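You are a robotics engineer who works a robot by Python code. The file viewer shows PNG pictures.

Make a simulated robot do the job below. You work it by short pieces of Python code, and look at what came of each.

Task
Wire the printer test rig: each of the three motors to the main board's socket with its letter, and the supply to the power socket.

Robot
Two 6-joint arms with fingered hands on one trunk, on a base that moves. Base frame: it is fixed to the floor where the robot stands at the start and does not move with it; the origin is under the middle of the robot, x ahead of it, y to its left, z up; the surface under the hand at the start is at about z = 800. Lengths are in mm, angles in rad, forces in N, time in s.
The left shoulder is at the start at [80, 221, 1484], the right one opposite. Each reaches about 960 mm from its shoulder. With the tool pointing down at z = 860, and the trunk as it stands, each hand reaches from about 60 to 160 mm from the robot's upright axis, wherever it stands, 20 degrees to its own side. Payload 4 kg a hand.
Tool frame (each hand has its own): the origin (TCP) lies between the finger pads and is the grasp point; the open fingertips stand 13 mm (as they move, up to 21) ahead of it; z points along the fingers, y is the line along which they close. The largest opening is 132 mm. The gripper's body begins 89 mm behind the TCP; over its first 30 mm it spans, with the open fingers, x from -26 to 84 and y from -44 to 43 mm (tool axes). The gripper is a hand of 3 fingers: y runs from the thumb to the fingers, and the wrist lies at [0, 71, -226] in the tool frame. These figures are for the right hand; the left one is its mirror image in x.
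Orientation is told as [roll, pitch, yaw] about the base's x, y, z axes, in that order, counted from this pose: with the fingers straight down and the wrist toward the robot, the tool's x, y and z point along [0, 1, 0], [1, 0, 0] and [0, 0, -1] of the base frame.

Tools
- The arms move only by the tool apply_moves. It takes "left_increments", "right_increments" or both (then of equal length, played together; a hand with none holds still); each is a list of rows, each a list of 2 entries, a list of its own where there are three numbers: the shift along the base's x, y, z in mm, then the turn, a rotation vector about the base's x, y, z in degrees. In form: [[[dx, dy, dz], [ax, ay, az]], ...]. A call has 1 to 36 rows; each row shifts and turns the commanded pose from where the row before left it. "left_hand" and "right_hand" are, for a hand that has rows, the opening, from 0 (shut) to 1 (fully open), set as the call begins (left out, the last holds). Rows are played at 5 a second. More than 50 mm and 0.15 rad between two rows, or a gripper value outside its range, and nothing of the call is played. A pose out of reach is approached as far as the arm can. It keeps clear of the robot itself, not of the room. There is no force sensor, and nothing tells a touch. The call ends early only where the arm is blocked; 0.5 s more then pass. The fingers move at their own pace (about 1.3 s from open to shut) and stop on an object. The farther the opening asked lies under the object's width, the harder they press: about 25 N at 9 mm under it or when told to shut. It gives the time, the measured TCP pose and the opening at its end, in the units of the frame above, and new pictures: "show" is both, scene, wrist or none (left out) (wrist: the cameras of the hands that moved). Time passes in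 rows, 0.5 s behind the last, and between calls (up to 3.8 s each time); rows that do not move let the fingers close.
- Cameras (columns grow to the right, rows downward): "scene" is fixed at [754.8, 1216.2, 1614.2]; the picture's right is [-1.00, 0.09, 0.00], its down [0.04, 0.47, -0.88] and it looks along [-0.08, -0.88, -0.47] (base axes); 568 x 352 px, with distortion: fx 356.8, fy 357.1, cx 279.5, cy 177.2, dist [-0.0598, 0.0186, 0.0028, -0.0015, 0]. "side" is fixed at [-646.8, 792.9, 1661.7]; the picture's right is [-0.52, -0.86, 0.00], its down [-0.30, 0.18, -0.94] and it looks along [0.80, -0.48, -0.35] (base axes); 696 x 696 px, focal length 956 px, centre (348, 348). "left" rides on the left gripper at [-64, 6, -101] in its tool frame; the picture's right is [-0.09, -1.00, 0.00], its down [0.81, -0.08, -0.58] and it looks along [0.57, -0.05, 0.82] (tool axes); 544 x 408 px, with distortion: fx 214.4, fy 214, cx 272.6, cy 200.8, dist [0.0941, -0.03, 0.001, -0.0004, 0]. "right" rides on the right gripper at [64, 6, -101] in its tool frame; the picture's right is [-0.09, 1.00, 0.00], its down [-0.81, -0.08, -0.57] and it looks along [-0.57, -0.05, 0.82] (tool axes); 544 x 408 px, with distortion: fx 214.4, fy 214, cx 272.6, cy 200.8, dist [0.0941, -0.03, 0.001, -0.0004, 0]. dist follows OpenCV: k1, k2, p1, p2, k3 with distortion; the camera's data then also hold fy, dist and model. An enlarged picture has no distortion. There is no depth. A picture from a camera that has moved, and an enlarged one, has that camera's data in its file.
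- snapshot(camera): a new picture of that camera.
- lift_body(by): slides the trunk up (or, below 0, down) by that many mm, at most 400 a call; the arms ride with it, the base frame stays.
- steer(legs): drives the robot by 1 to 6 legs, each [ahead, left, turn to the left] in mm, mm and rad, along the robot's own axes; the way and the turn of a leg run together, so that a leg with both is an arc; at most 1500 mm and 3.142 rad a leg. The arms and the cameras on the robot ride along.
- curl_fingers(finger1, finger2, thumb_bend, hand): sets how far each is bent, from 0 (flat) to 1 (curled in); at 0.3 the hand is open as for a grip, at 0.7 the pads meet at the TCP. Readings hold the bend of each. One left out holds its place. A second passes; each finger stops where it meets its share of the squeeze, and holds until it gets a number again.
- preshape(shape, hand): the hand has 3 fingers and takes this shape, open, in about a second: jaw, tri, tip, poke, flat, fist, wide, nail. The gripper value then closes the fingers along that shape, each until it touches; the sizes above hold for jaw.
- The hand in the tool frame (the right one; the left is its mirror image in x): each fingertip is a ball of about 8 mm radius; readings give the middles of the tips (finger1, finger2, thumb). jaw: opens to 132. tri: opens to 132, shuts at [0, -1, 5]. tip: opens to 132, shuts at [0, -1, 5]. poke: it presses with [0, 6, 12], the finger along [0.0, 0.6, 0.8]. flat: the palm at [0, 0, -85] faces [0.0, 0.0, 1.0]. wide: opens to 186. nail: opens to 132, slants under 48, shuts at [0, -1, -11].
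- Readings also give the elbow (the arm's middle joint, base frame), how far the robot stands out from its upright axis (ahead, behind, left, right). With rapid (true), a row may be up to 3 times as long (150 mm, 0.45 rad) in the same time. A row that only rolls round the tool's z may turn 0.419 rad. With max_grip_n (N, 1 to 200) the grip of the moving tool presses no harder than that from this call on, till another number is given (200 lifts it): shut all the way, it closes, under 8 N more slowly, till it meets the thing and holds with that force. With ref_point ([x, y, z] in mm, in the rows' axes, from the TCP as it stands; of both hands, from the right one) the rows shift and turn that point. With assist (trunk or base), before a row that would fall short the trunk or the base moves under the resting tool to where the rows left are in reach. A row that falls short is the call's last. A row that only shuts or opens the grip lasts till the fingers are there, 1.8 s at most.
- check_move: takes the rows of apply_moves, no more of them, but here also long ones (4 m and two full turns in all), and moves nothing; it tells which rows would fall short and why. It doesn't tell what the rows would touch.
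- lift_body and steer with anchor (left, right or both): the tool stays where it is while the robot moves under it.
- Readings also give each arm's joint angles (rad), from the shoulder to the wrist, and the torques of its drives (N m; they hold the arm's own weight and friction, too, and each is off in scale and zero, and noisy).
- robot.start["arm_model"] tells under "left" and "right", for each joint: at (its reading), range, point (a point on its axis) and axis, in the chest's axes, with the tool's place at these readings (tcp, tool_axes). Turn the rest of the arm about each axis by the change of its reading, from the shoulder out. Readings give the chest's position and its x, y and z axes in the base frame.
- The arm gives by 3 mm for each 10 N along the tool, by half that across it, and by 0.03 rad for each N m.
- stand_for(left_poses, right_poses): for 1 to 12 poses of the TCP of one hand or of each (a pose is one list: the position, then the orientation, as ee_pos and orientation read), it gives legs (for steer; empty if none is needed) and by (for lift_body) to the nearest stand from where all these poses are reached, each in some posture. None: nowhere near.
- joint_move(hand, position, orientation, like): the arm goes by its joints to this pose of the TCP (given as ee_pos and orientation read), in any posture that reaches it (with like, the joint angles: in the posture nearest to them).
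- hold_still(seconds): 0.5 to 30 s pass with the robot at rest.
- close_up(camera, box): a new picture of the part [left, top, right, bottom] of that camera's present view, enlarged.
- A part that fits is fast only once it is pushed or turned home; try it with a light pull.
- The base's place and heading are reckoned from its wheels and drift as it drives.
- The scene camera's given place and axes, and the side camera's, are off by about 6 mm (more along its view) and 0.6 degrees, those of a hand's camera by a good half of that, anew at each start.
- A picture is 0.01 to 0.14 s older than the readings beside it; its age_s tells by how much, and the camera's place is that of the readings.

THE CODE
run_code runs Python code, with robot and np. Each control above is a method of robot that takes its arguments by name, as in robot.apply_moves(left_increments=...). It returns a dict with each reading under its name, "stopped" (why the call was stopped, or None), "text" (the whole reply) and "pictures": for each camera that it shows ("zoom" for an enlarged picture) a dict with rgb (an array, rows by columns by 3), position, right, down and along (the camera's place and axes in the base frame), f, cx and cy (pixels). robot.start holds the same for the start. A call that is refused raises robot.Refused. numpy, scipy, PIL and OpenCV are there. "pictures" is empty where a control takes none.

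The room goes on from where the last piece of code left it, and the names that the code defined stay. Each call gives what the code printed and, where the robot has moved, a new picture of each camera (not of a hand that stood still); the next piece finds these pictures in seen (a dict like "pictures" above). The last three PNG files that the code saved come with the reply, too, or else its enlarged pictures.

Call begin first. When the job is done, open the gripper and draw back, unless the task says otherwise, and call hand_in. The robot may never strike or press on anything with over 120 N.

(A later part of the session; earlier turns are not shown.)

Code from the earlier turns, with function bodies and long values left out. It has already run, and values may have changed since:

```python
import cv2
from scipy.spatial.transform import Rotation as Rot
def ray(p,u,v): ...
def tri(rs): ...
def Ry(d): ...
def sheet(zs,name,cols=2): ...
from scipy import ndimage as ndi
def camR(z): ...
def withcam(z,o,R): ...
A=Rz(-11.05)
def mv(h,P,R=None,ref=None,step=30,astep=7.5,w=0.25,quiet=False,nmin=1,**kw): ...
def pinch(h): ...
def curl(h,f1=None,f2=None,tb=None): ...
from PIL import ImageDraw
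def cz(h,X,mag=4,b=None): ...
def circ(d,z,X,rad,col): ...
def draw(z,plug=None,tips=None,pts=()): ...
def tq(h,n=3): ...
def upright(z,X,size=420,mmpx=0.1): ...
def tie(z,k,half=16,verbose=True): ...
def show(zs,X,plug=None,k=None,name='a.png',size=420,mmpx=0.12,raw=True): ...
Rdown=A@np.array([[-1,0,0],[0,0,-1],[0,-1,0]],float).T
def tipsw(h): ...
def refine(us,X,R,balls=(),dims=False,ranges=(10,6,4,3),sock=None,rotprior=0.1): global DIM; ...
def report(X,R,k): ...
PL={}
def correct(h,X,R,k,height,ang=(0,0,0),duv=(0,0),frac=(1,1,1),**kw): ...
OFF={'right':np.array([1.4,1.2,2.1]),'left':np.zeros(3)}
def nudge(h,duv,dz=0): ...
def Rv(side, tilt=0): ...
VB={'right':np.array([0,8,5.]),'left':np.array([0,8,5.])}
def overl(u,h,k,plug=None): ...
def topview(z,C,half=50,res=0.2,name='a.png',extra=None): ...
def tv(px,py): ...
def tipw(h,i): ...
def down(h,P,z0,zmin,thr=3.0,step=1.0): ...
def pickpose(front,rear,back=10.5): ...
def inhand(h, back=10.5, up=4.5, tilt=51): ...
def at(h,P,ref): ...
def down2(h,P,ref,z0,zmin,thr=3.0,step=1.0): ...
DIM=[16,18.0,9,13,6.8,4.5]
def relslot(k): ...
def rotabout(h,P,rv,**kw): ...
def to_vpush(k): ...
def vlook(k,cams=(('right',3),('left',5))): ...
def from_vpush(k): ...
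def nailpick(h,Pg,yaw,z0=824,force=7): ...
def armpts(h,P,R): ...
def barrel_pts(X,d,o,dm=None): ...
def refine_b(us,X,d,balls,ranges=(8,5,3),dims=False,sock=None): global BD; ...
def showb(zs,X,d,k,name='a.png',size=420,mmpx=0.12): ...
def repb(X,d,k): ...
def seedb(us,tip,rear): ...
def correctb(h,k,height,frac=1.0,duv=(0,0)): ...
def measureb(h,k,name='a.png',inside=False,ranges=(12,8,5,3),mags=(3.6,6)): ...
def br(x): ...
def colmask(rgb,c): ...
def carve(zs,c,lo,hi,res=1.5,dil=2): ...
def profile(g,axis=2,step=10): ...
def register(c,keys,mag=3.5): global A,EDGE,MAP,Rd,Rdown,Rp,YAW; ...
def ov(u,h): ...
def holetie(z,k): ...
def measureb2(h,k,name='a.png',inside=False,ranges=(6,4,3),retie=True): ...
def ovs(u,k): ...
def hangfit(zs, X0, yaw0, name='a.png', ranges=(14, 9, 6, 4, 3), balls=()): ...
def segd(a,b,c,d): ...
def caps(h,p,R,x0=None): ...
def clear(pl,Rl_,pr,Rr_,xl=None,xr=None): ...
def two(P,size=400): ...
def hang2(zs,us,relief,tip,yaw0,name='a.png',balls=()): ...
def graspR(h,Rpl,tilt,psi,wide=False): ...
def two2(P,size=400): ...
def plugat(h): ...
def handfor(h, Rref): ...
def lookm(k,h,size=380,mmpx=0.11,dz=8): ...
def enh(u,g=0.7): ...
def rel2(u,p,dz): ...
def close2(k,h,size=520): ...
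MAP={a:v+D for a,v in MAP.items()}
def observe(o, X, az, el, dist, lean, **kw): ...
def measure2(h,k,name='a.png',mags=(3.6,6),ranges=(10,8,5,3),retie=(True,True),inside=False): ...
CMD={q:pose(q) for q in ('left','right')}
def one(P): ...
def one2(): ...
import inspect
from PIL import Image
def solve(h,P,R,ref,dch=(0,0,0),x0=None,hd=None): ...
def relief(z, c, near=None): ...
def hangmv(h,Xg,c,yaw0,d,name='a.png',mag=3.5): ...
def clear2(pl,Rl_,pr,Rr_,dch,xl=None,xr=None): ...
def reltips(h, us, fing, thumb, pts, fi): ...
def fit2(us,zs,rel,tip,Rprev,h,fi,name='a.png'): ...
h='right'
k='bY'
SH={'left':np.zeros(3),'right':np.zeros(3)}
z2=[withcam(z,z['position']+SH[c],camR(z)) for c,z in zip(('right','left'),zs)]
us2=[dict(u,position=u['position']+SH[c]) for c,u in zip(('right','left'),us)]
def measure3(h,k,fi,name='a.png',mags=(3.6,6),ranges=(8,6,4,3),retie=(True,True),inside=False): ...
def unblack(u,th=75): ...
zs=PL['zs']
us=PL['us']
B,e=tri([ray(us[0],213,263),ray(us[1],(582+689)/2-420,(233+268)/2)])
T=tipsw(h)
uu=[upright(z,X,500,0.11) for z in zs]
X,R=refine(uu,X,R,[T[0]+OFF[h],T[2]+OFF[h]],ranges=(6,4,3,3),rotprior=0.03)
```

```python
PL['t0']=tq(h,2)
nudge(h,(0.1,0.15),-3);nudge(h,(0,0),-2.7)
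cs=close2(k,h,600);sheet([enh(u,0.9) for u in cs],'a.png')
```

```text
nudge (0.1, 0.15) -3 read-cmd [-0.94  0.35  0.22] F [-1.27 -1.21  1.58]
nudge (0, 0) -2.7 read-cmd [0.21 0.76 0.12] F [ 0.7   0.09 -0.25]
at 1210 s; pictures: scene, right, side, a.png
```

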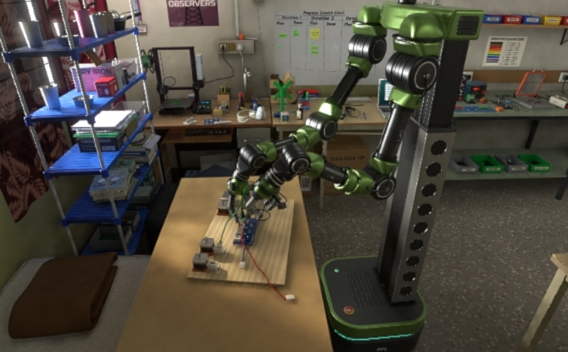

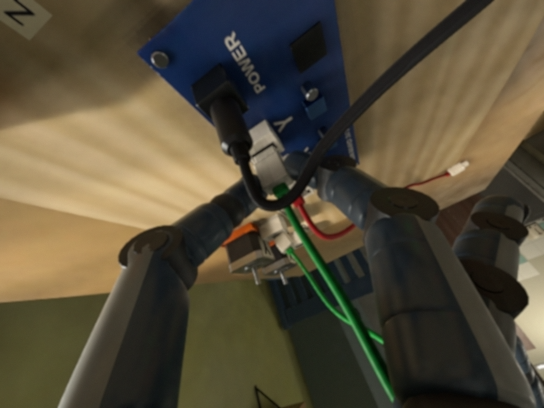

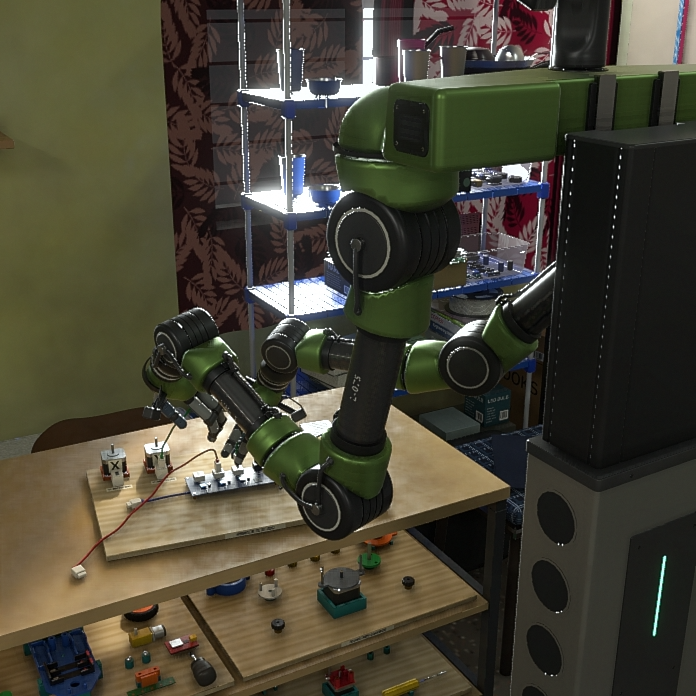

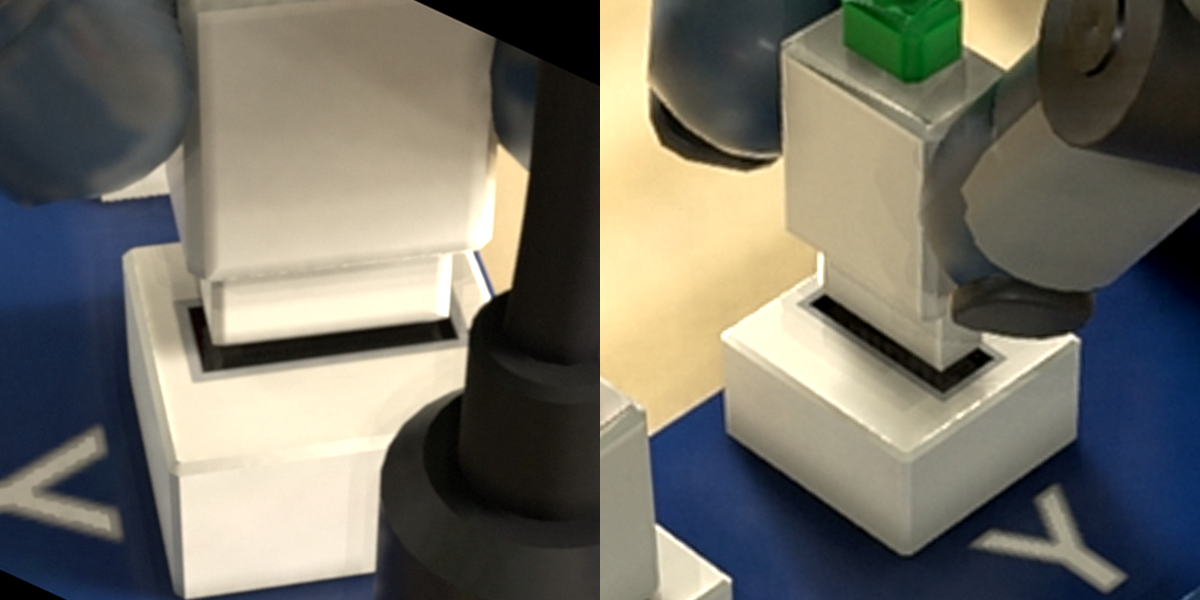

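```python
nudge(h,(0,0),-1.5);c1=close2(k,h,450)
nudge(h,(0,0),-1.2);nudge(h,(0,0),-1.2);c2=close2(k,h,450)
sheet([enh(u,0.9) for u in c1+c2],'a.png')
```

```text
nudge (0, 0) -1.5 read-cmd [ 0.53 -1.4   1.52] F [-0.43 -0.34  0.23]
nudge (0, 0) -1.2 read-cmd [ 0.03 -0.38  0.92] F [-1.34 -1.56  4.64]
nudge (0, 0) -1.2 read-cmd [-1.41 -0.36  1.12] F [-0.91 -0.7   3.66]
at 1211 s; pictures: scene, side, a.png
```

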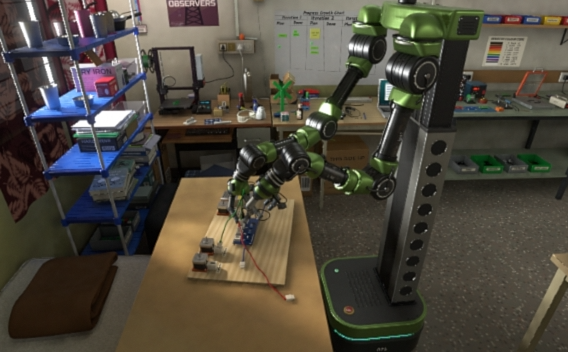

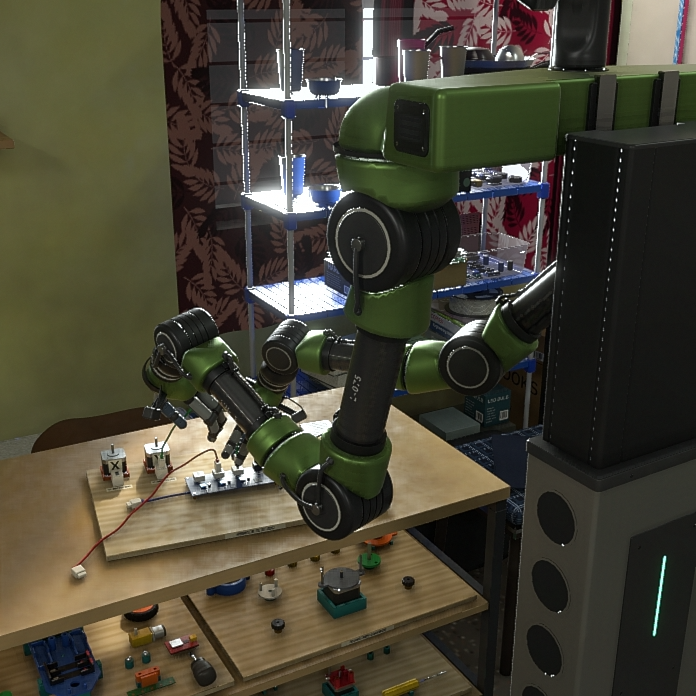

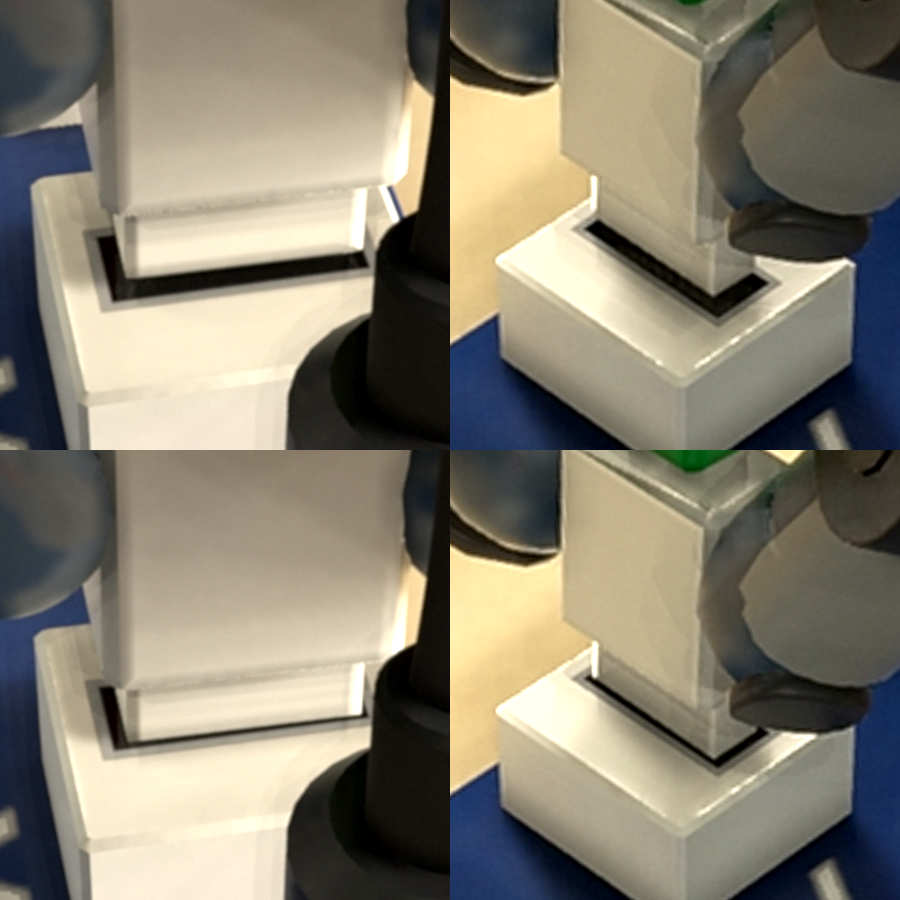

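```python
out=[]
for i in range(3):
    nudge(h,(0,0),-1.1);out+=[enh(u,0.9) for u in close2(k,h,450)]
sheet(out,'a.png',2)
```

```text
nudge (0, 0) -1.1 read-cmd [-1.31 -0.34  2.12] F [-1.08 -0.65  4.31]
nudge (0, 0) -1.1 read-cmd [ 0.34 -0.41  2.81] F [-1.19 -0.91  6.38]
nudge (0, 0) -1.1 read-cmd [ 0.52 -0.27  3.71] F [-1.11 -0.12  5.64]
at 1213 s; pictures: scene, side, a.png
```

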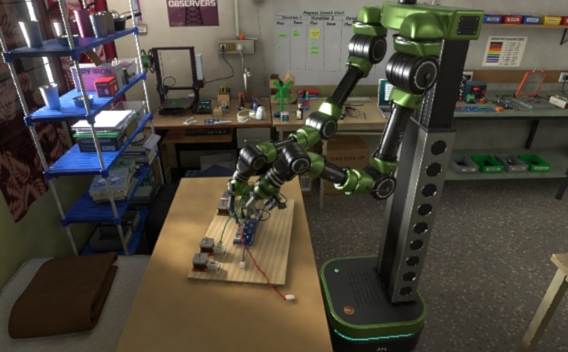

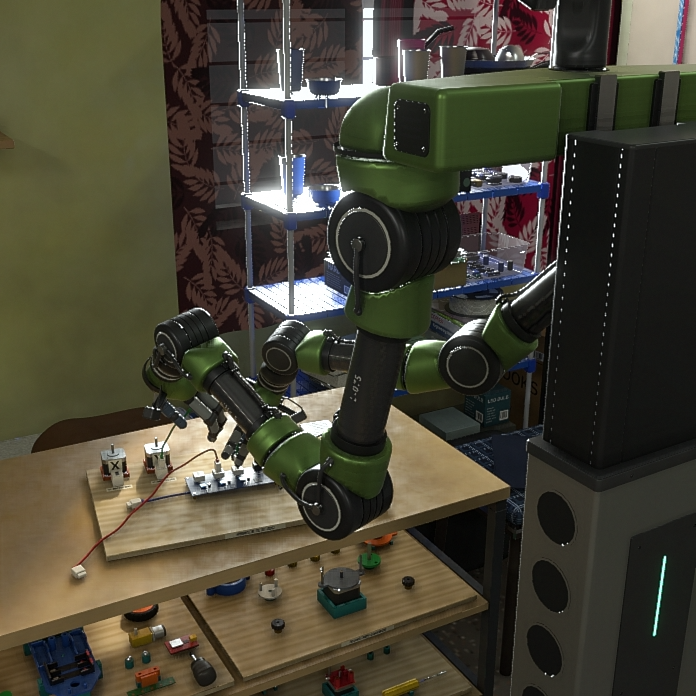

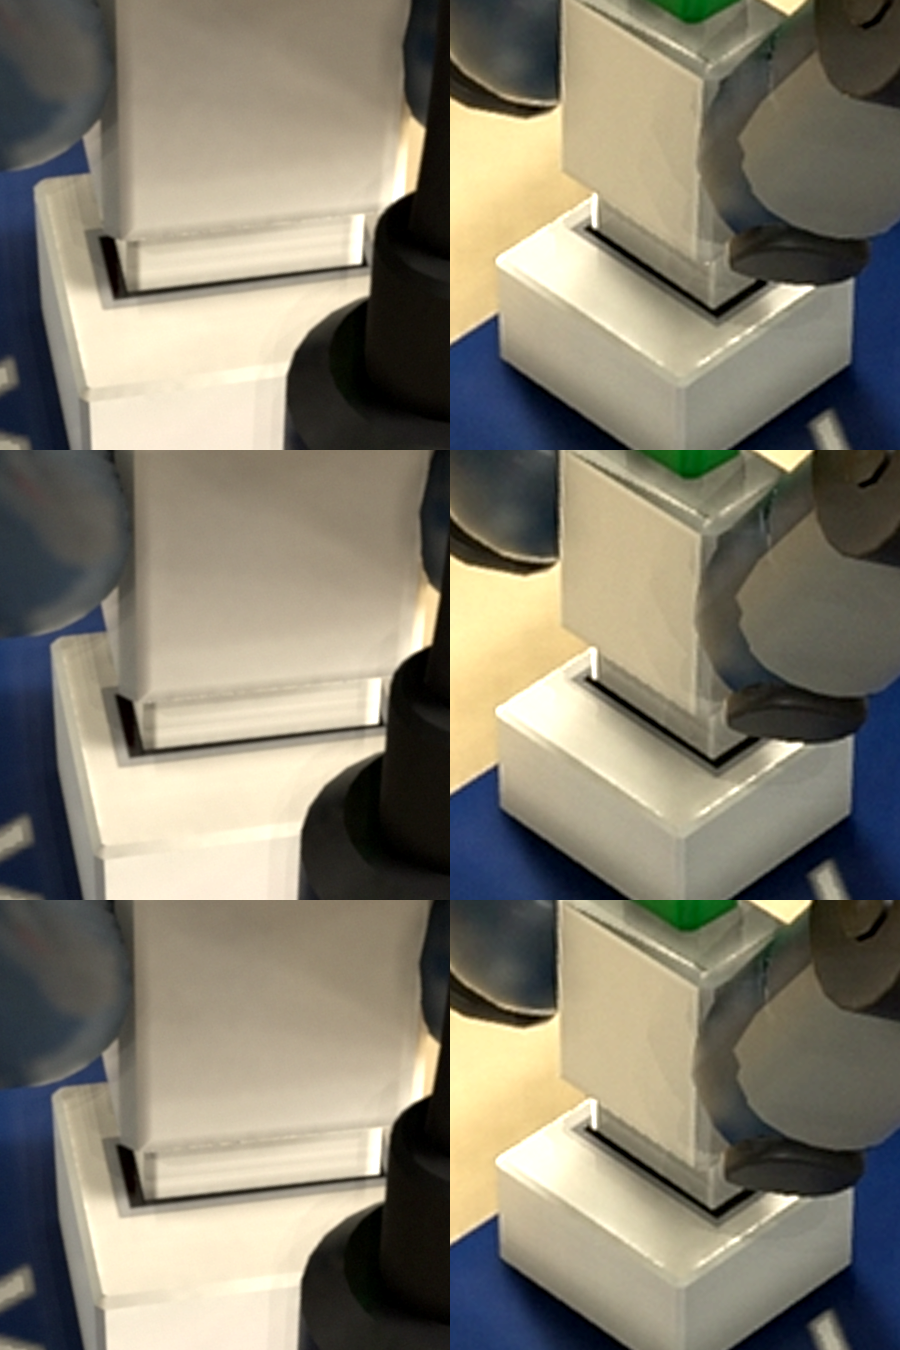

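```python
out=[]
for d in ((0.2,-0.3),(-0.2,-0.2),(0,-0.2)):
    nudge(h,d,-1.1);out+=[enh(u,0.9) for u in close2(k,h,450)]
sheet(out,'a.png',2)
```

```text
nudge (0.2, -0.3) -1.1 read-cmd [ 1.04 -0.54  3.71] F [-1.83 -1.5   8.46]
nudge (-0.2, -0.2) -1.1 read-cmd [ 1.59 -0.49  4.31] F [-1.69 -1.01  9.05]
nudge (0, -0.2) -1.1 read-cmd [0.16 1.26 4.61] F [-1.1  -1.35  9.27]
at 1214 s; pictures: scene, side, a.png
```

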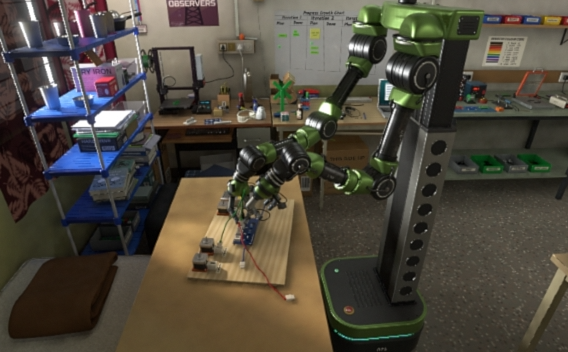

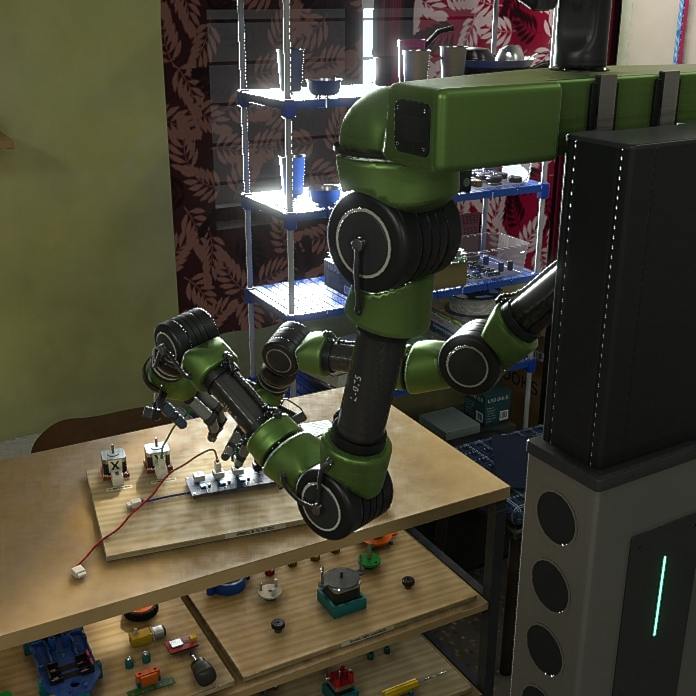

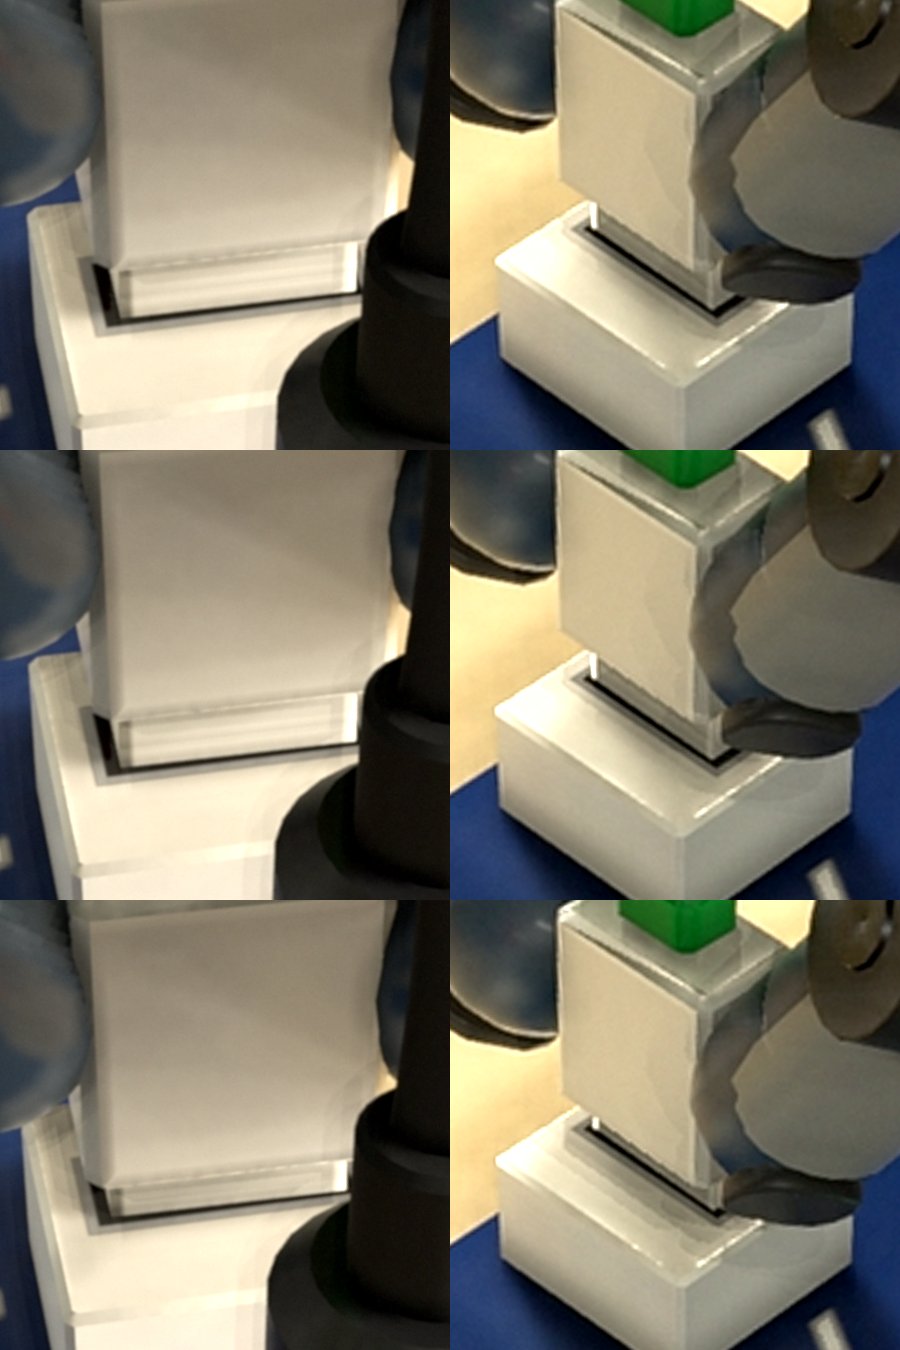

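```python
out=[]
for d in ((-0.1,-0.2),(0,-0.1)):
    nudge(h,d,-1.1);out+=[enh(u,0.9) for u in close2(k,h,450)]
sheet(out,'a.png',2);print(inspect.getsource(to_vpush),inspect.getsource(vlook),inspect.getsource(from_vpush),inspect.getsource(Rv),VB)
```

```text
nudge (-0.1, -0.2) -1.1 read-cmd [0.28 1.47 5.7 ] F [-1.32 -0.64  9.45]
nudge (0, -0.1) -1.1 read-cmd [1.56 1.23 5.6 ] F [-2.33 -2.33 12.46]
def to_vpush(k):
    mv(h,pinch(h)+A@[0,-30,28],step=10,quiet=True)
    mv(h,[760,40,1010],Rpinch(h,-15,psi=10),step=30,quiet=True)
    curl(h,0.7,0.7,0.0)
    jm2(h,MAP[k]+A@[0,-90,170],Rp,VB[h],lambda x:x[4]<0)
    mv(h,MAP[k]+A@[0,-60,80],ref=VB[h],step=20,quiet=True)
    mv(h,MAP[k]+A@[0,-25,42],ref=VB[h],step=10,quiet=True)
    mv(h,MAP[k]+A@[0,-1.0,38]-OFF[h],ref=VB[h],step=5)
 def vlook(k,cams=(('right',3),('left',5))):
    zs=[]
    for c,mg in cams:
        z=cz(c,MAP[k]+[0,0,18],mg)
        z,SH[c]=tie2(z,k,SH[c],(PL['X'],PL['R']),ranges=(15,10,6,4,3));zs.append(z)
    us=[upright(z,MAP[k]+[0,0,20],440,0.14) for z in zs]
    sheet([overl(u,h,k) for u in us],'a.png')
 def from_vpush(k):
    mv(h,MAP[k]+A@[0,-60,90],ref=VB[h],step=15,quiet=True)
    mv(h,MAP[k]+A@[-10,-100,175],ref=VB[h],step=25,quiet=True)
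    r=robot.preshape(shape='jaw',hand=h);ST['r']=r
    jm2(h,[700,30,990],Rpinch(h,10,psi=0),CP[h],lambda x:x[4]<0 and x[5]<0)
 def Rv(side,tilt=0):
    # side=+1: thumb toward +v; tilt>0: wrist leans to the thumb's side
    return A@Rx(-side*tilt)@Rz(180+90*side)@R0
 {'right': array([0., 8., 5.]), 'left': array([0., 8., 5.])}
at 1215 s; pictures: scene, side, a.png
```

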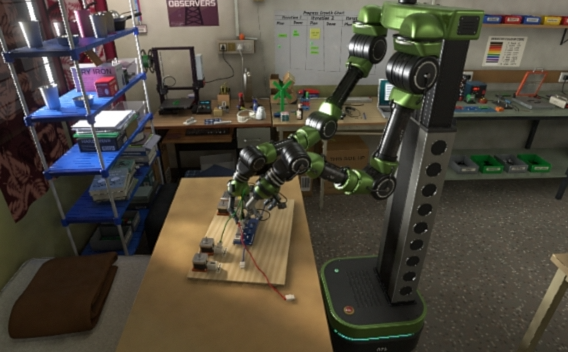

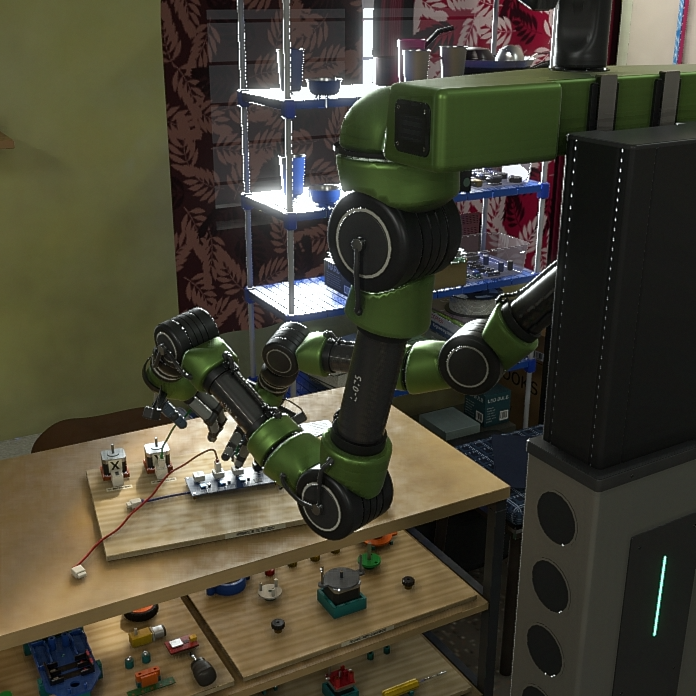

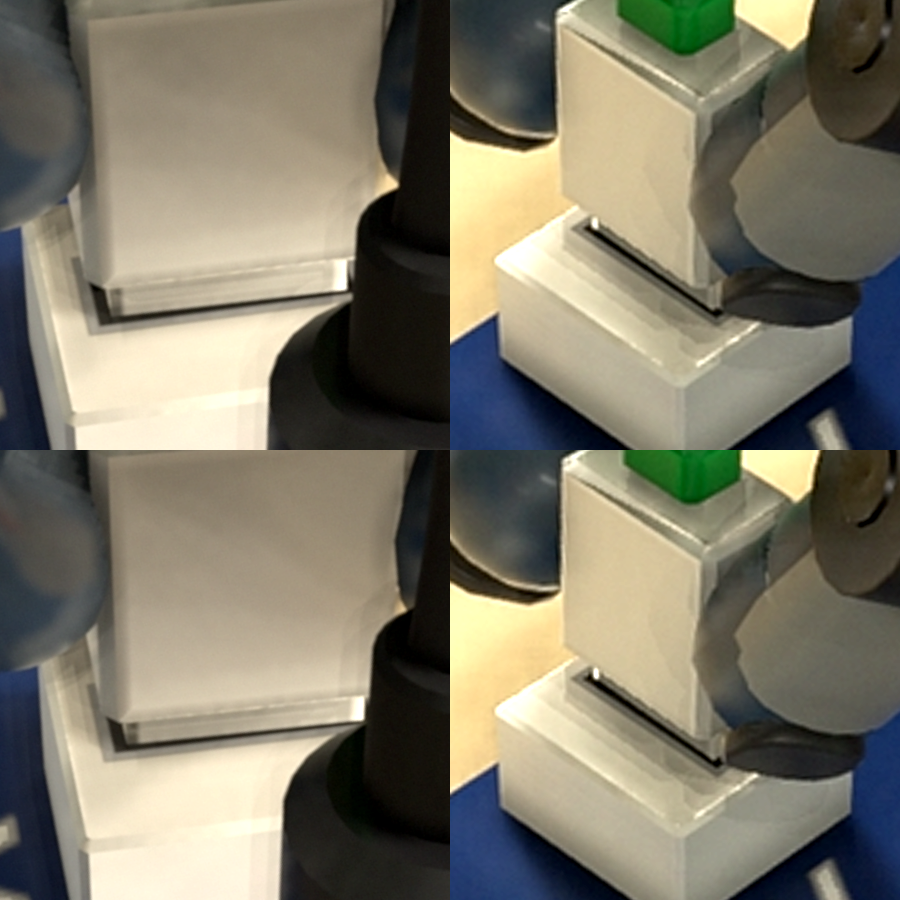

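```python
nudge(h,(0,0.4),3);nudge(h,(0,0.3),2.5)
curl(h,0.635,None,0.645)
c1=close2(k,h,450)
# pose of tips relative to the plug now
PL['X']=MAP[k]+[0,0,2.5];PL['R']=R
X,R=measure3(h,k,0,'b.png',retie=(False,False),inside=True,ranges=(10,6,4,3))
T=tipsw(h);print([A.T@(t+OFF[h]-MAP[k]) for t in T])
sheet([enh(u,0.9) for u in c1],'a.png')
```

```text
nudge (0, 0.4) 3 read-cmd [1.54 0.82 2.91] F [0.21 0.05 6.63]
nudge (0, 0.3) 2.5 read-cmd [0.63 0.53 1.01] F [1.32 1.45 1.76]
right tips [[11.9, 18.8, 6.0], [-12.2, 103.2, -11.6], [-0.4, -19.4, 4.7]] [0.63, 0.0, 0.63]
edges [127, 98] median res px 0.4 
tip rel slot (u,v,z) [-0.05  0.13 -4.66] angles about u,v,z [ 1.48  1.41 -1.61]
[array([-18.42,   1.27,  14.85]), array([-80.81,  41.33,  65.03]), array([21.14, -3.43,  9.91])]
at 1217 s; pictures: scene, right, side, b.png, a.png
```

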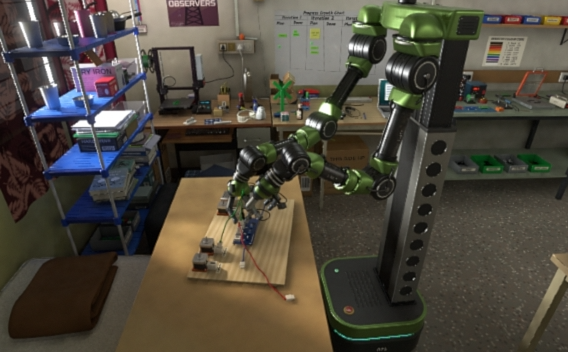

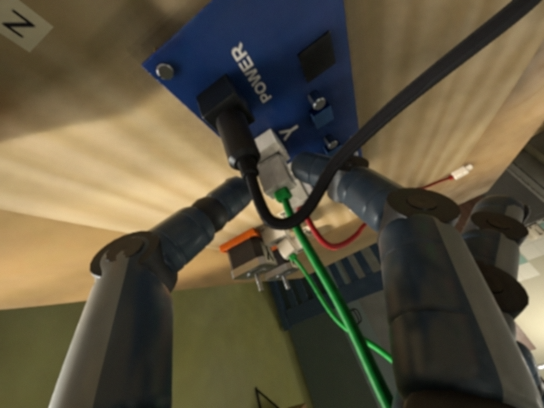

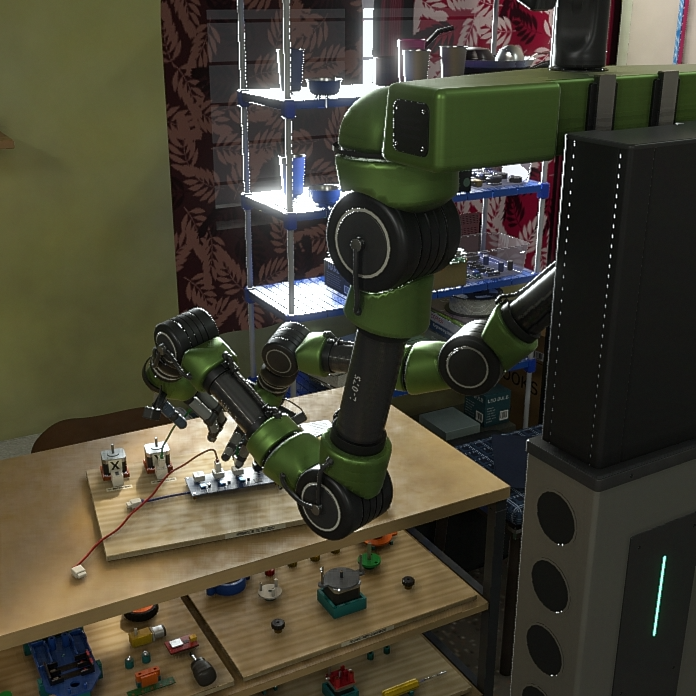

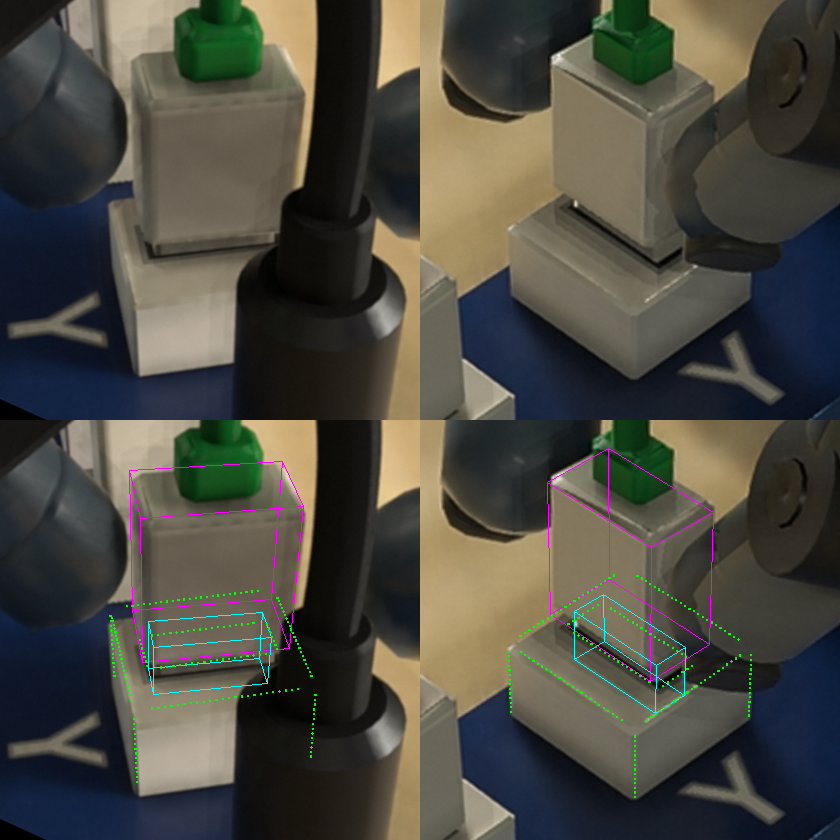

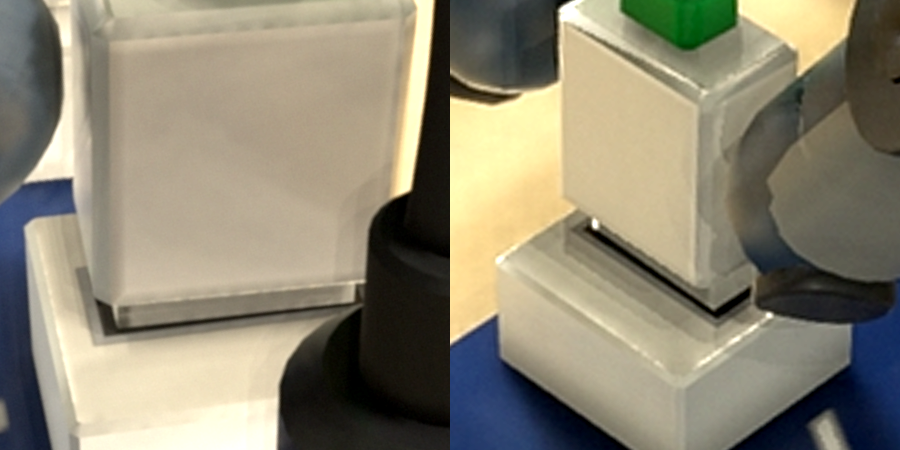

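```python
def alignR(Rc,d_tool,w):
    a=Rc@d_tool;a/=np.linalg.norm(a);w=np.array(w,float)*np.sign(a@w);c=np.cross(a,w)
    return Rot.from_rotvec(c/np.linalg.norm(c)*np.arcsin(np.linalg.norm(c))).as_matrix()@Rc
f_=np.array([12,10,5.5]);t_=np.array([0,-9.7,4.2]);mid=(f_+t_)/2
Rs=alignR(CMD[h][1],t_-f_,A[:,0]);print(Rot.from_matrix(Rs@CMD[h][1].T).as_rotvec(degrees=True))
mv(h,pinch(h)+[0,0,20],step=6,quiet=True)
mv(h,MAP[k]+A@[-0.6,0.5,32]-OFF[h],Rs,ref=mid,step=5,astep=3)
curl(h,0.688,None,0.696)
zs=[cz('right',MAP[k]+[0,0,20],3),cz('left',MAP[k]+[0,0,20],6)]
zs=[withcam(z,z['position']+SH[c],camR(z)) for z,c in zip(zs,('right','left'))]
us=[upright(z,MAP[k]+[0,0,22],600,0.1) for z in zs]
ims=[]
for u in us:
    im=Image.fromarray(draw(dict(u,rgb=enh(u,0.8)),(X,R)));d=ImageDraw.Draw(im)
    for t in tipsw(h):circ(d,u,t+OFF[h],8,(255,255,0))
    ims.append(np.array(im))
sheet(ims,'a.png')
```

```text
[ 0.19  0.94 -4.17]
right pinch [795.5  143.78 865.43] read-cmd [-0.81 -0.72 -0.59] q [-0.6, 0.613, 0.0, 1.012, -0.297, -1.157, -1.614]
right tips [[12.1, 10.1, 4.7], [-12.2, 103.2, -11.6], [-0.1, -11.0, 4.3]] [0.68, 0.0, 0.69]
at 1224 s; pictures: scene, right, side, a.png
```

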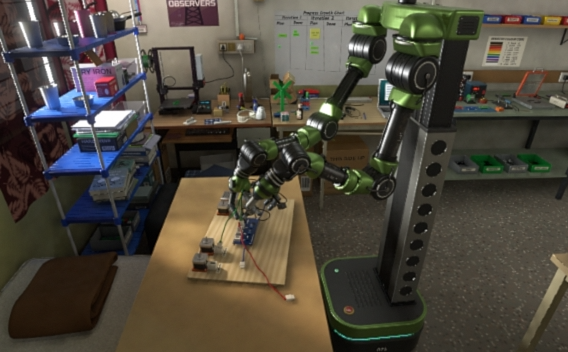

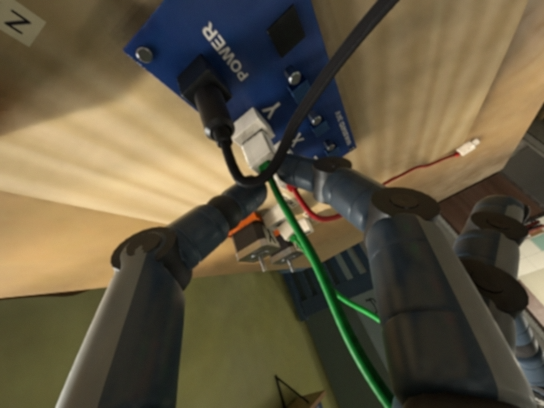

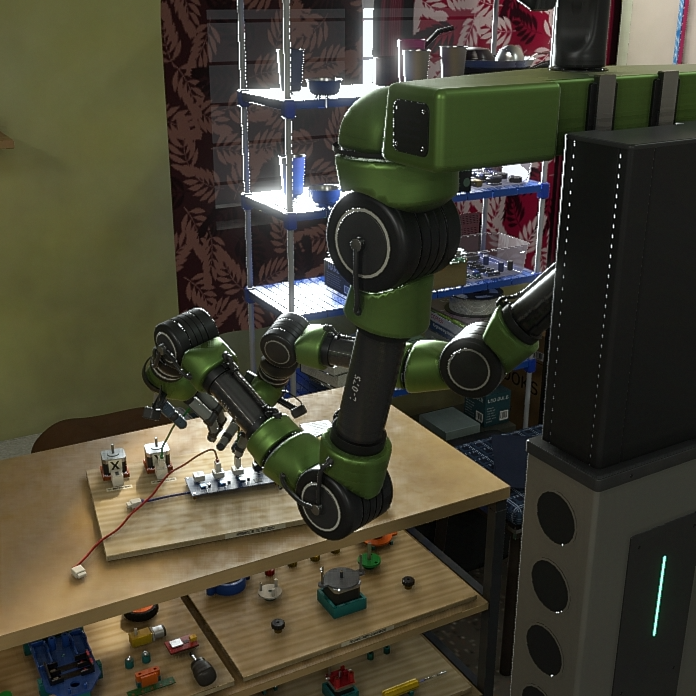

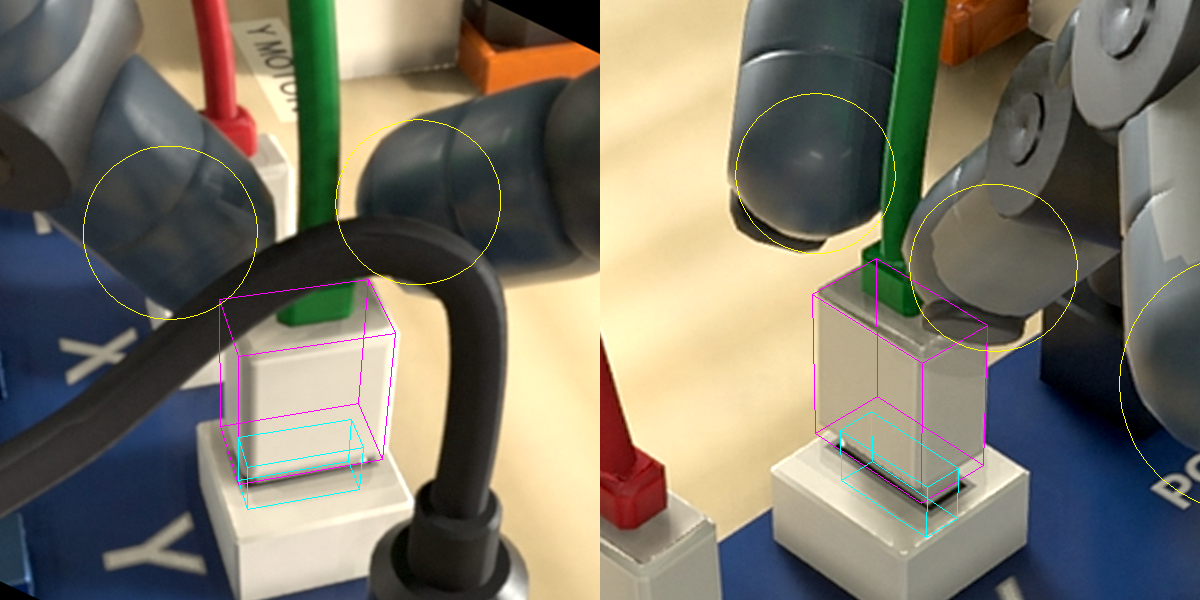

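```python
PL['t0']=tq(h,2);out=[]
def c3(k,h,size=450,dz=9):
    o='left' if h=='right' else 'right';out=[]
    for c,mg in ((h,3.6),(o,6)):
        z=cz(c,MAP[k]+[0,0,dz],mg);z=withcam(z,z['position']+SH[c],camR(z));out.append(enh(upright(z,MAP[k]+[0,0,dz+4],size,0.1),0.9))
    return out
nudge(h,(0,0),-4);out+=c3(k,h)
nudge(h,(0,0),-2);nudge(h,(0,0),-2);out+=c3(k,h)
nudge(h,(0,-0.2),-1.5);nudge(h,(0,-0.2),-1.5);out+=c3(k,h)
sheet(out,'a.png',2)
```

```text
nudge (0, 0) -4 read-cmd [ 0.21 -1.11  0.65] F [-1.17 -2.12  3.14]
nudge (0, 0) -2 read-cmd [-1.1  -0.14  0.95] F [-0.74 -0.91  2.23]
nudge (0, 0) -2 read-cmd [-0.07 -0.12  2.34] F [ 1.07 -0.79  3.61]
nudge (0, -0.2) -1.5 read-cmd [ 0.42 -0.43  1.45] F [-0.58 -0.76  3.04]
nudge (0, -0.2) -1.5 read-cmd [ 0.3  -0.14  1.25] F [-1.74 -0.48  4.79]
at 1236 s; pictures: scene, right, side, a.png
```

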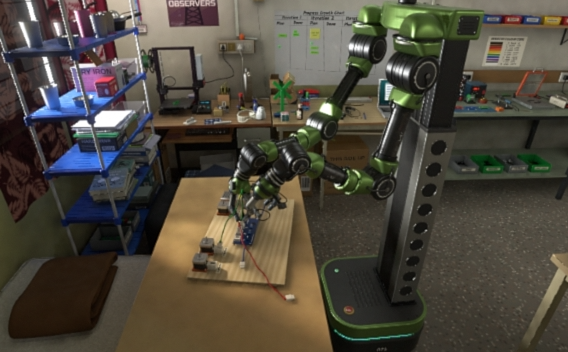

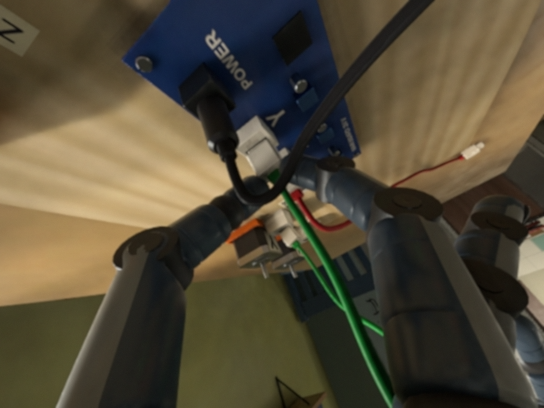

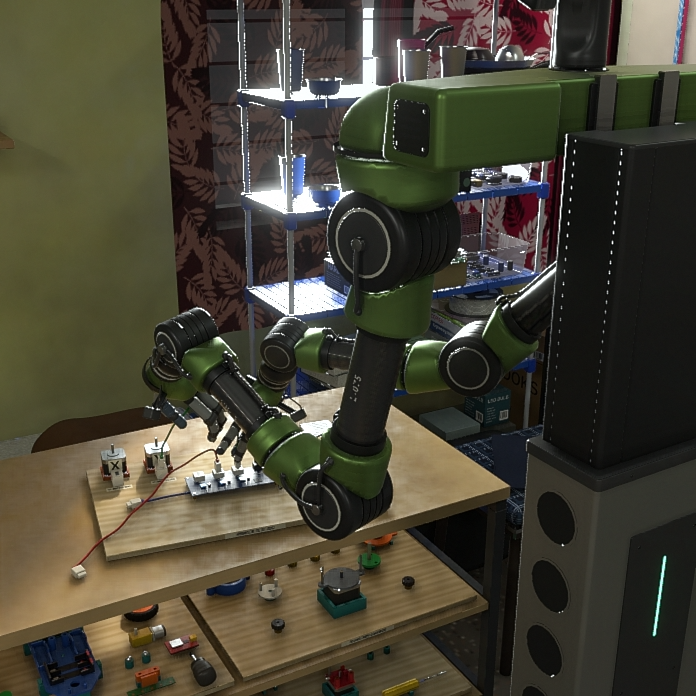

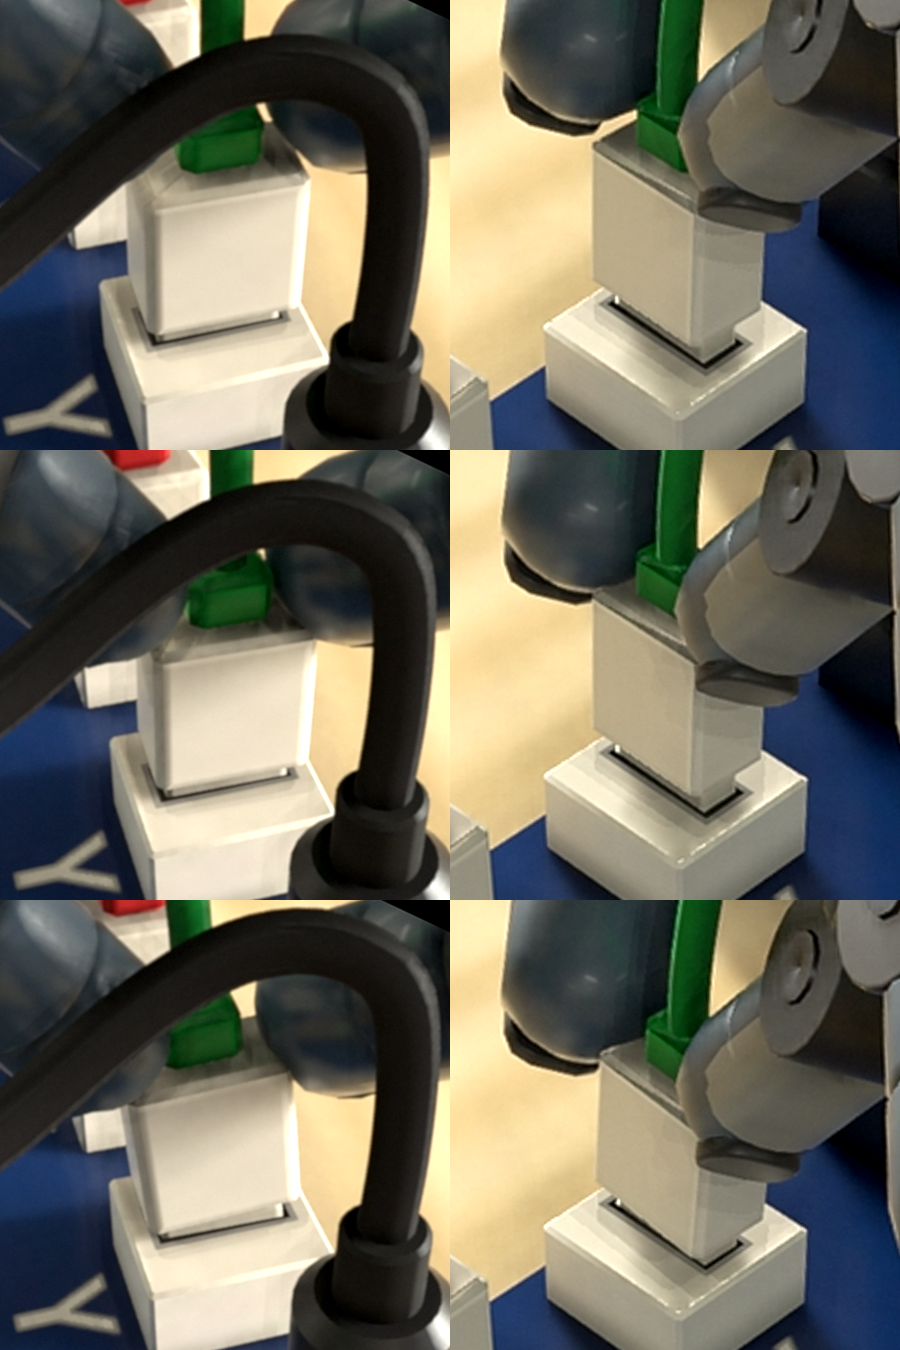

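```python
nudge(h,(0,0.2),5);nudge(h,(0,0),3)
curl(h,0.63,None,0.64)
f_=np.array([12,13.5,6.5]);t_=np.array([0,-13,4.5]);mid=(f_+t_)/2
Rs=alignR(CMD[h][1],t_-f_,A[:,0])
mv(h,MAP[k]+A@[-0.6,0.5,18.3]-OFF[h],Rs,ref=mid,step=4,astep=2)
curl(h,0.648,None,0.657)
PL['X'],PL['R']=X,R
X,R=measure3(h,k,0,'b.png',retie=(False,False),inside=True,ranges=(14,10,6,4,3))
sheet(c3(k,h,560),'a.png')
```

```text
nudge (0, 0.2) 5 read-cmd [0.2  0.64 1.15] F [-0.11  0.66  1.11]
nudge (0, 0) 3 read-cmd [-0.13 -0.24  0.25] F [0.78 0.03 0.61]
right tips [[12.5, 19.4, 6.7], [-12.2, 103.2, -11.6], [0.0, -19.1, 5.4]] [0.63, 0.0, 0.65]
right pinch [796.25 143.74 852.62] read-cmd [1.92 0.6  0.81] q [-0.593, 0.606, 0.0, 0.983, -0.281, -1.054, -1.719]
right tips [[12.0, 17.3, 4.8], [-12.2, 103.2, -11.6], [0.1, -17.3, 3.5]] [0.64, 0.0, 0.65]
edges [123, 86] median res px 0.51 
tip rel slot (u,v,z) [ 0.62 -0.17 -4.37] angles about u,v,z [ 1.08 -2.34 -3.72]
at 1241 s; pictures: scene, right, side, b.png, a.png
```

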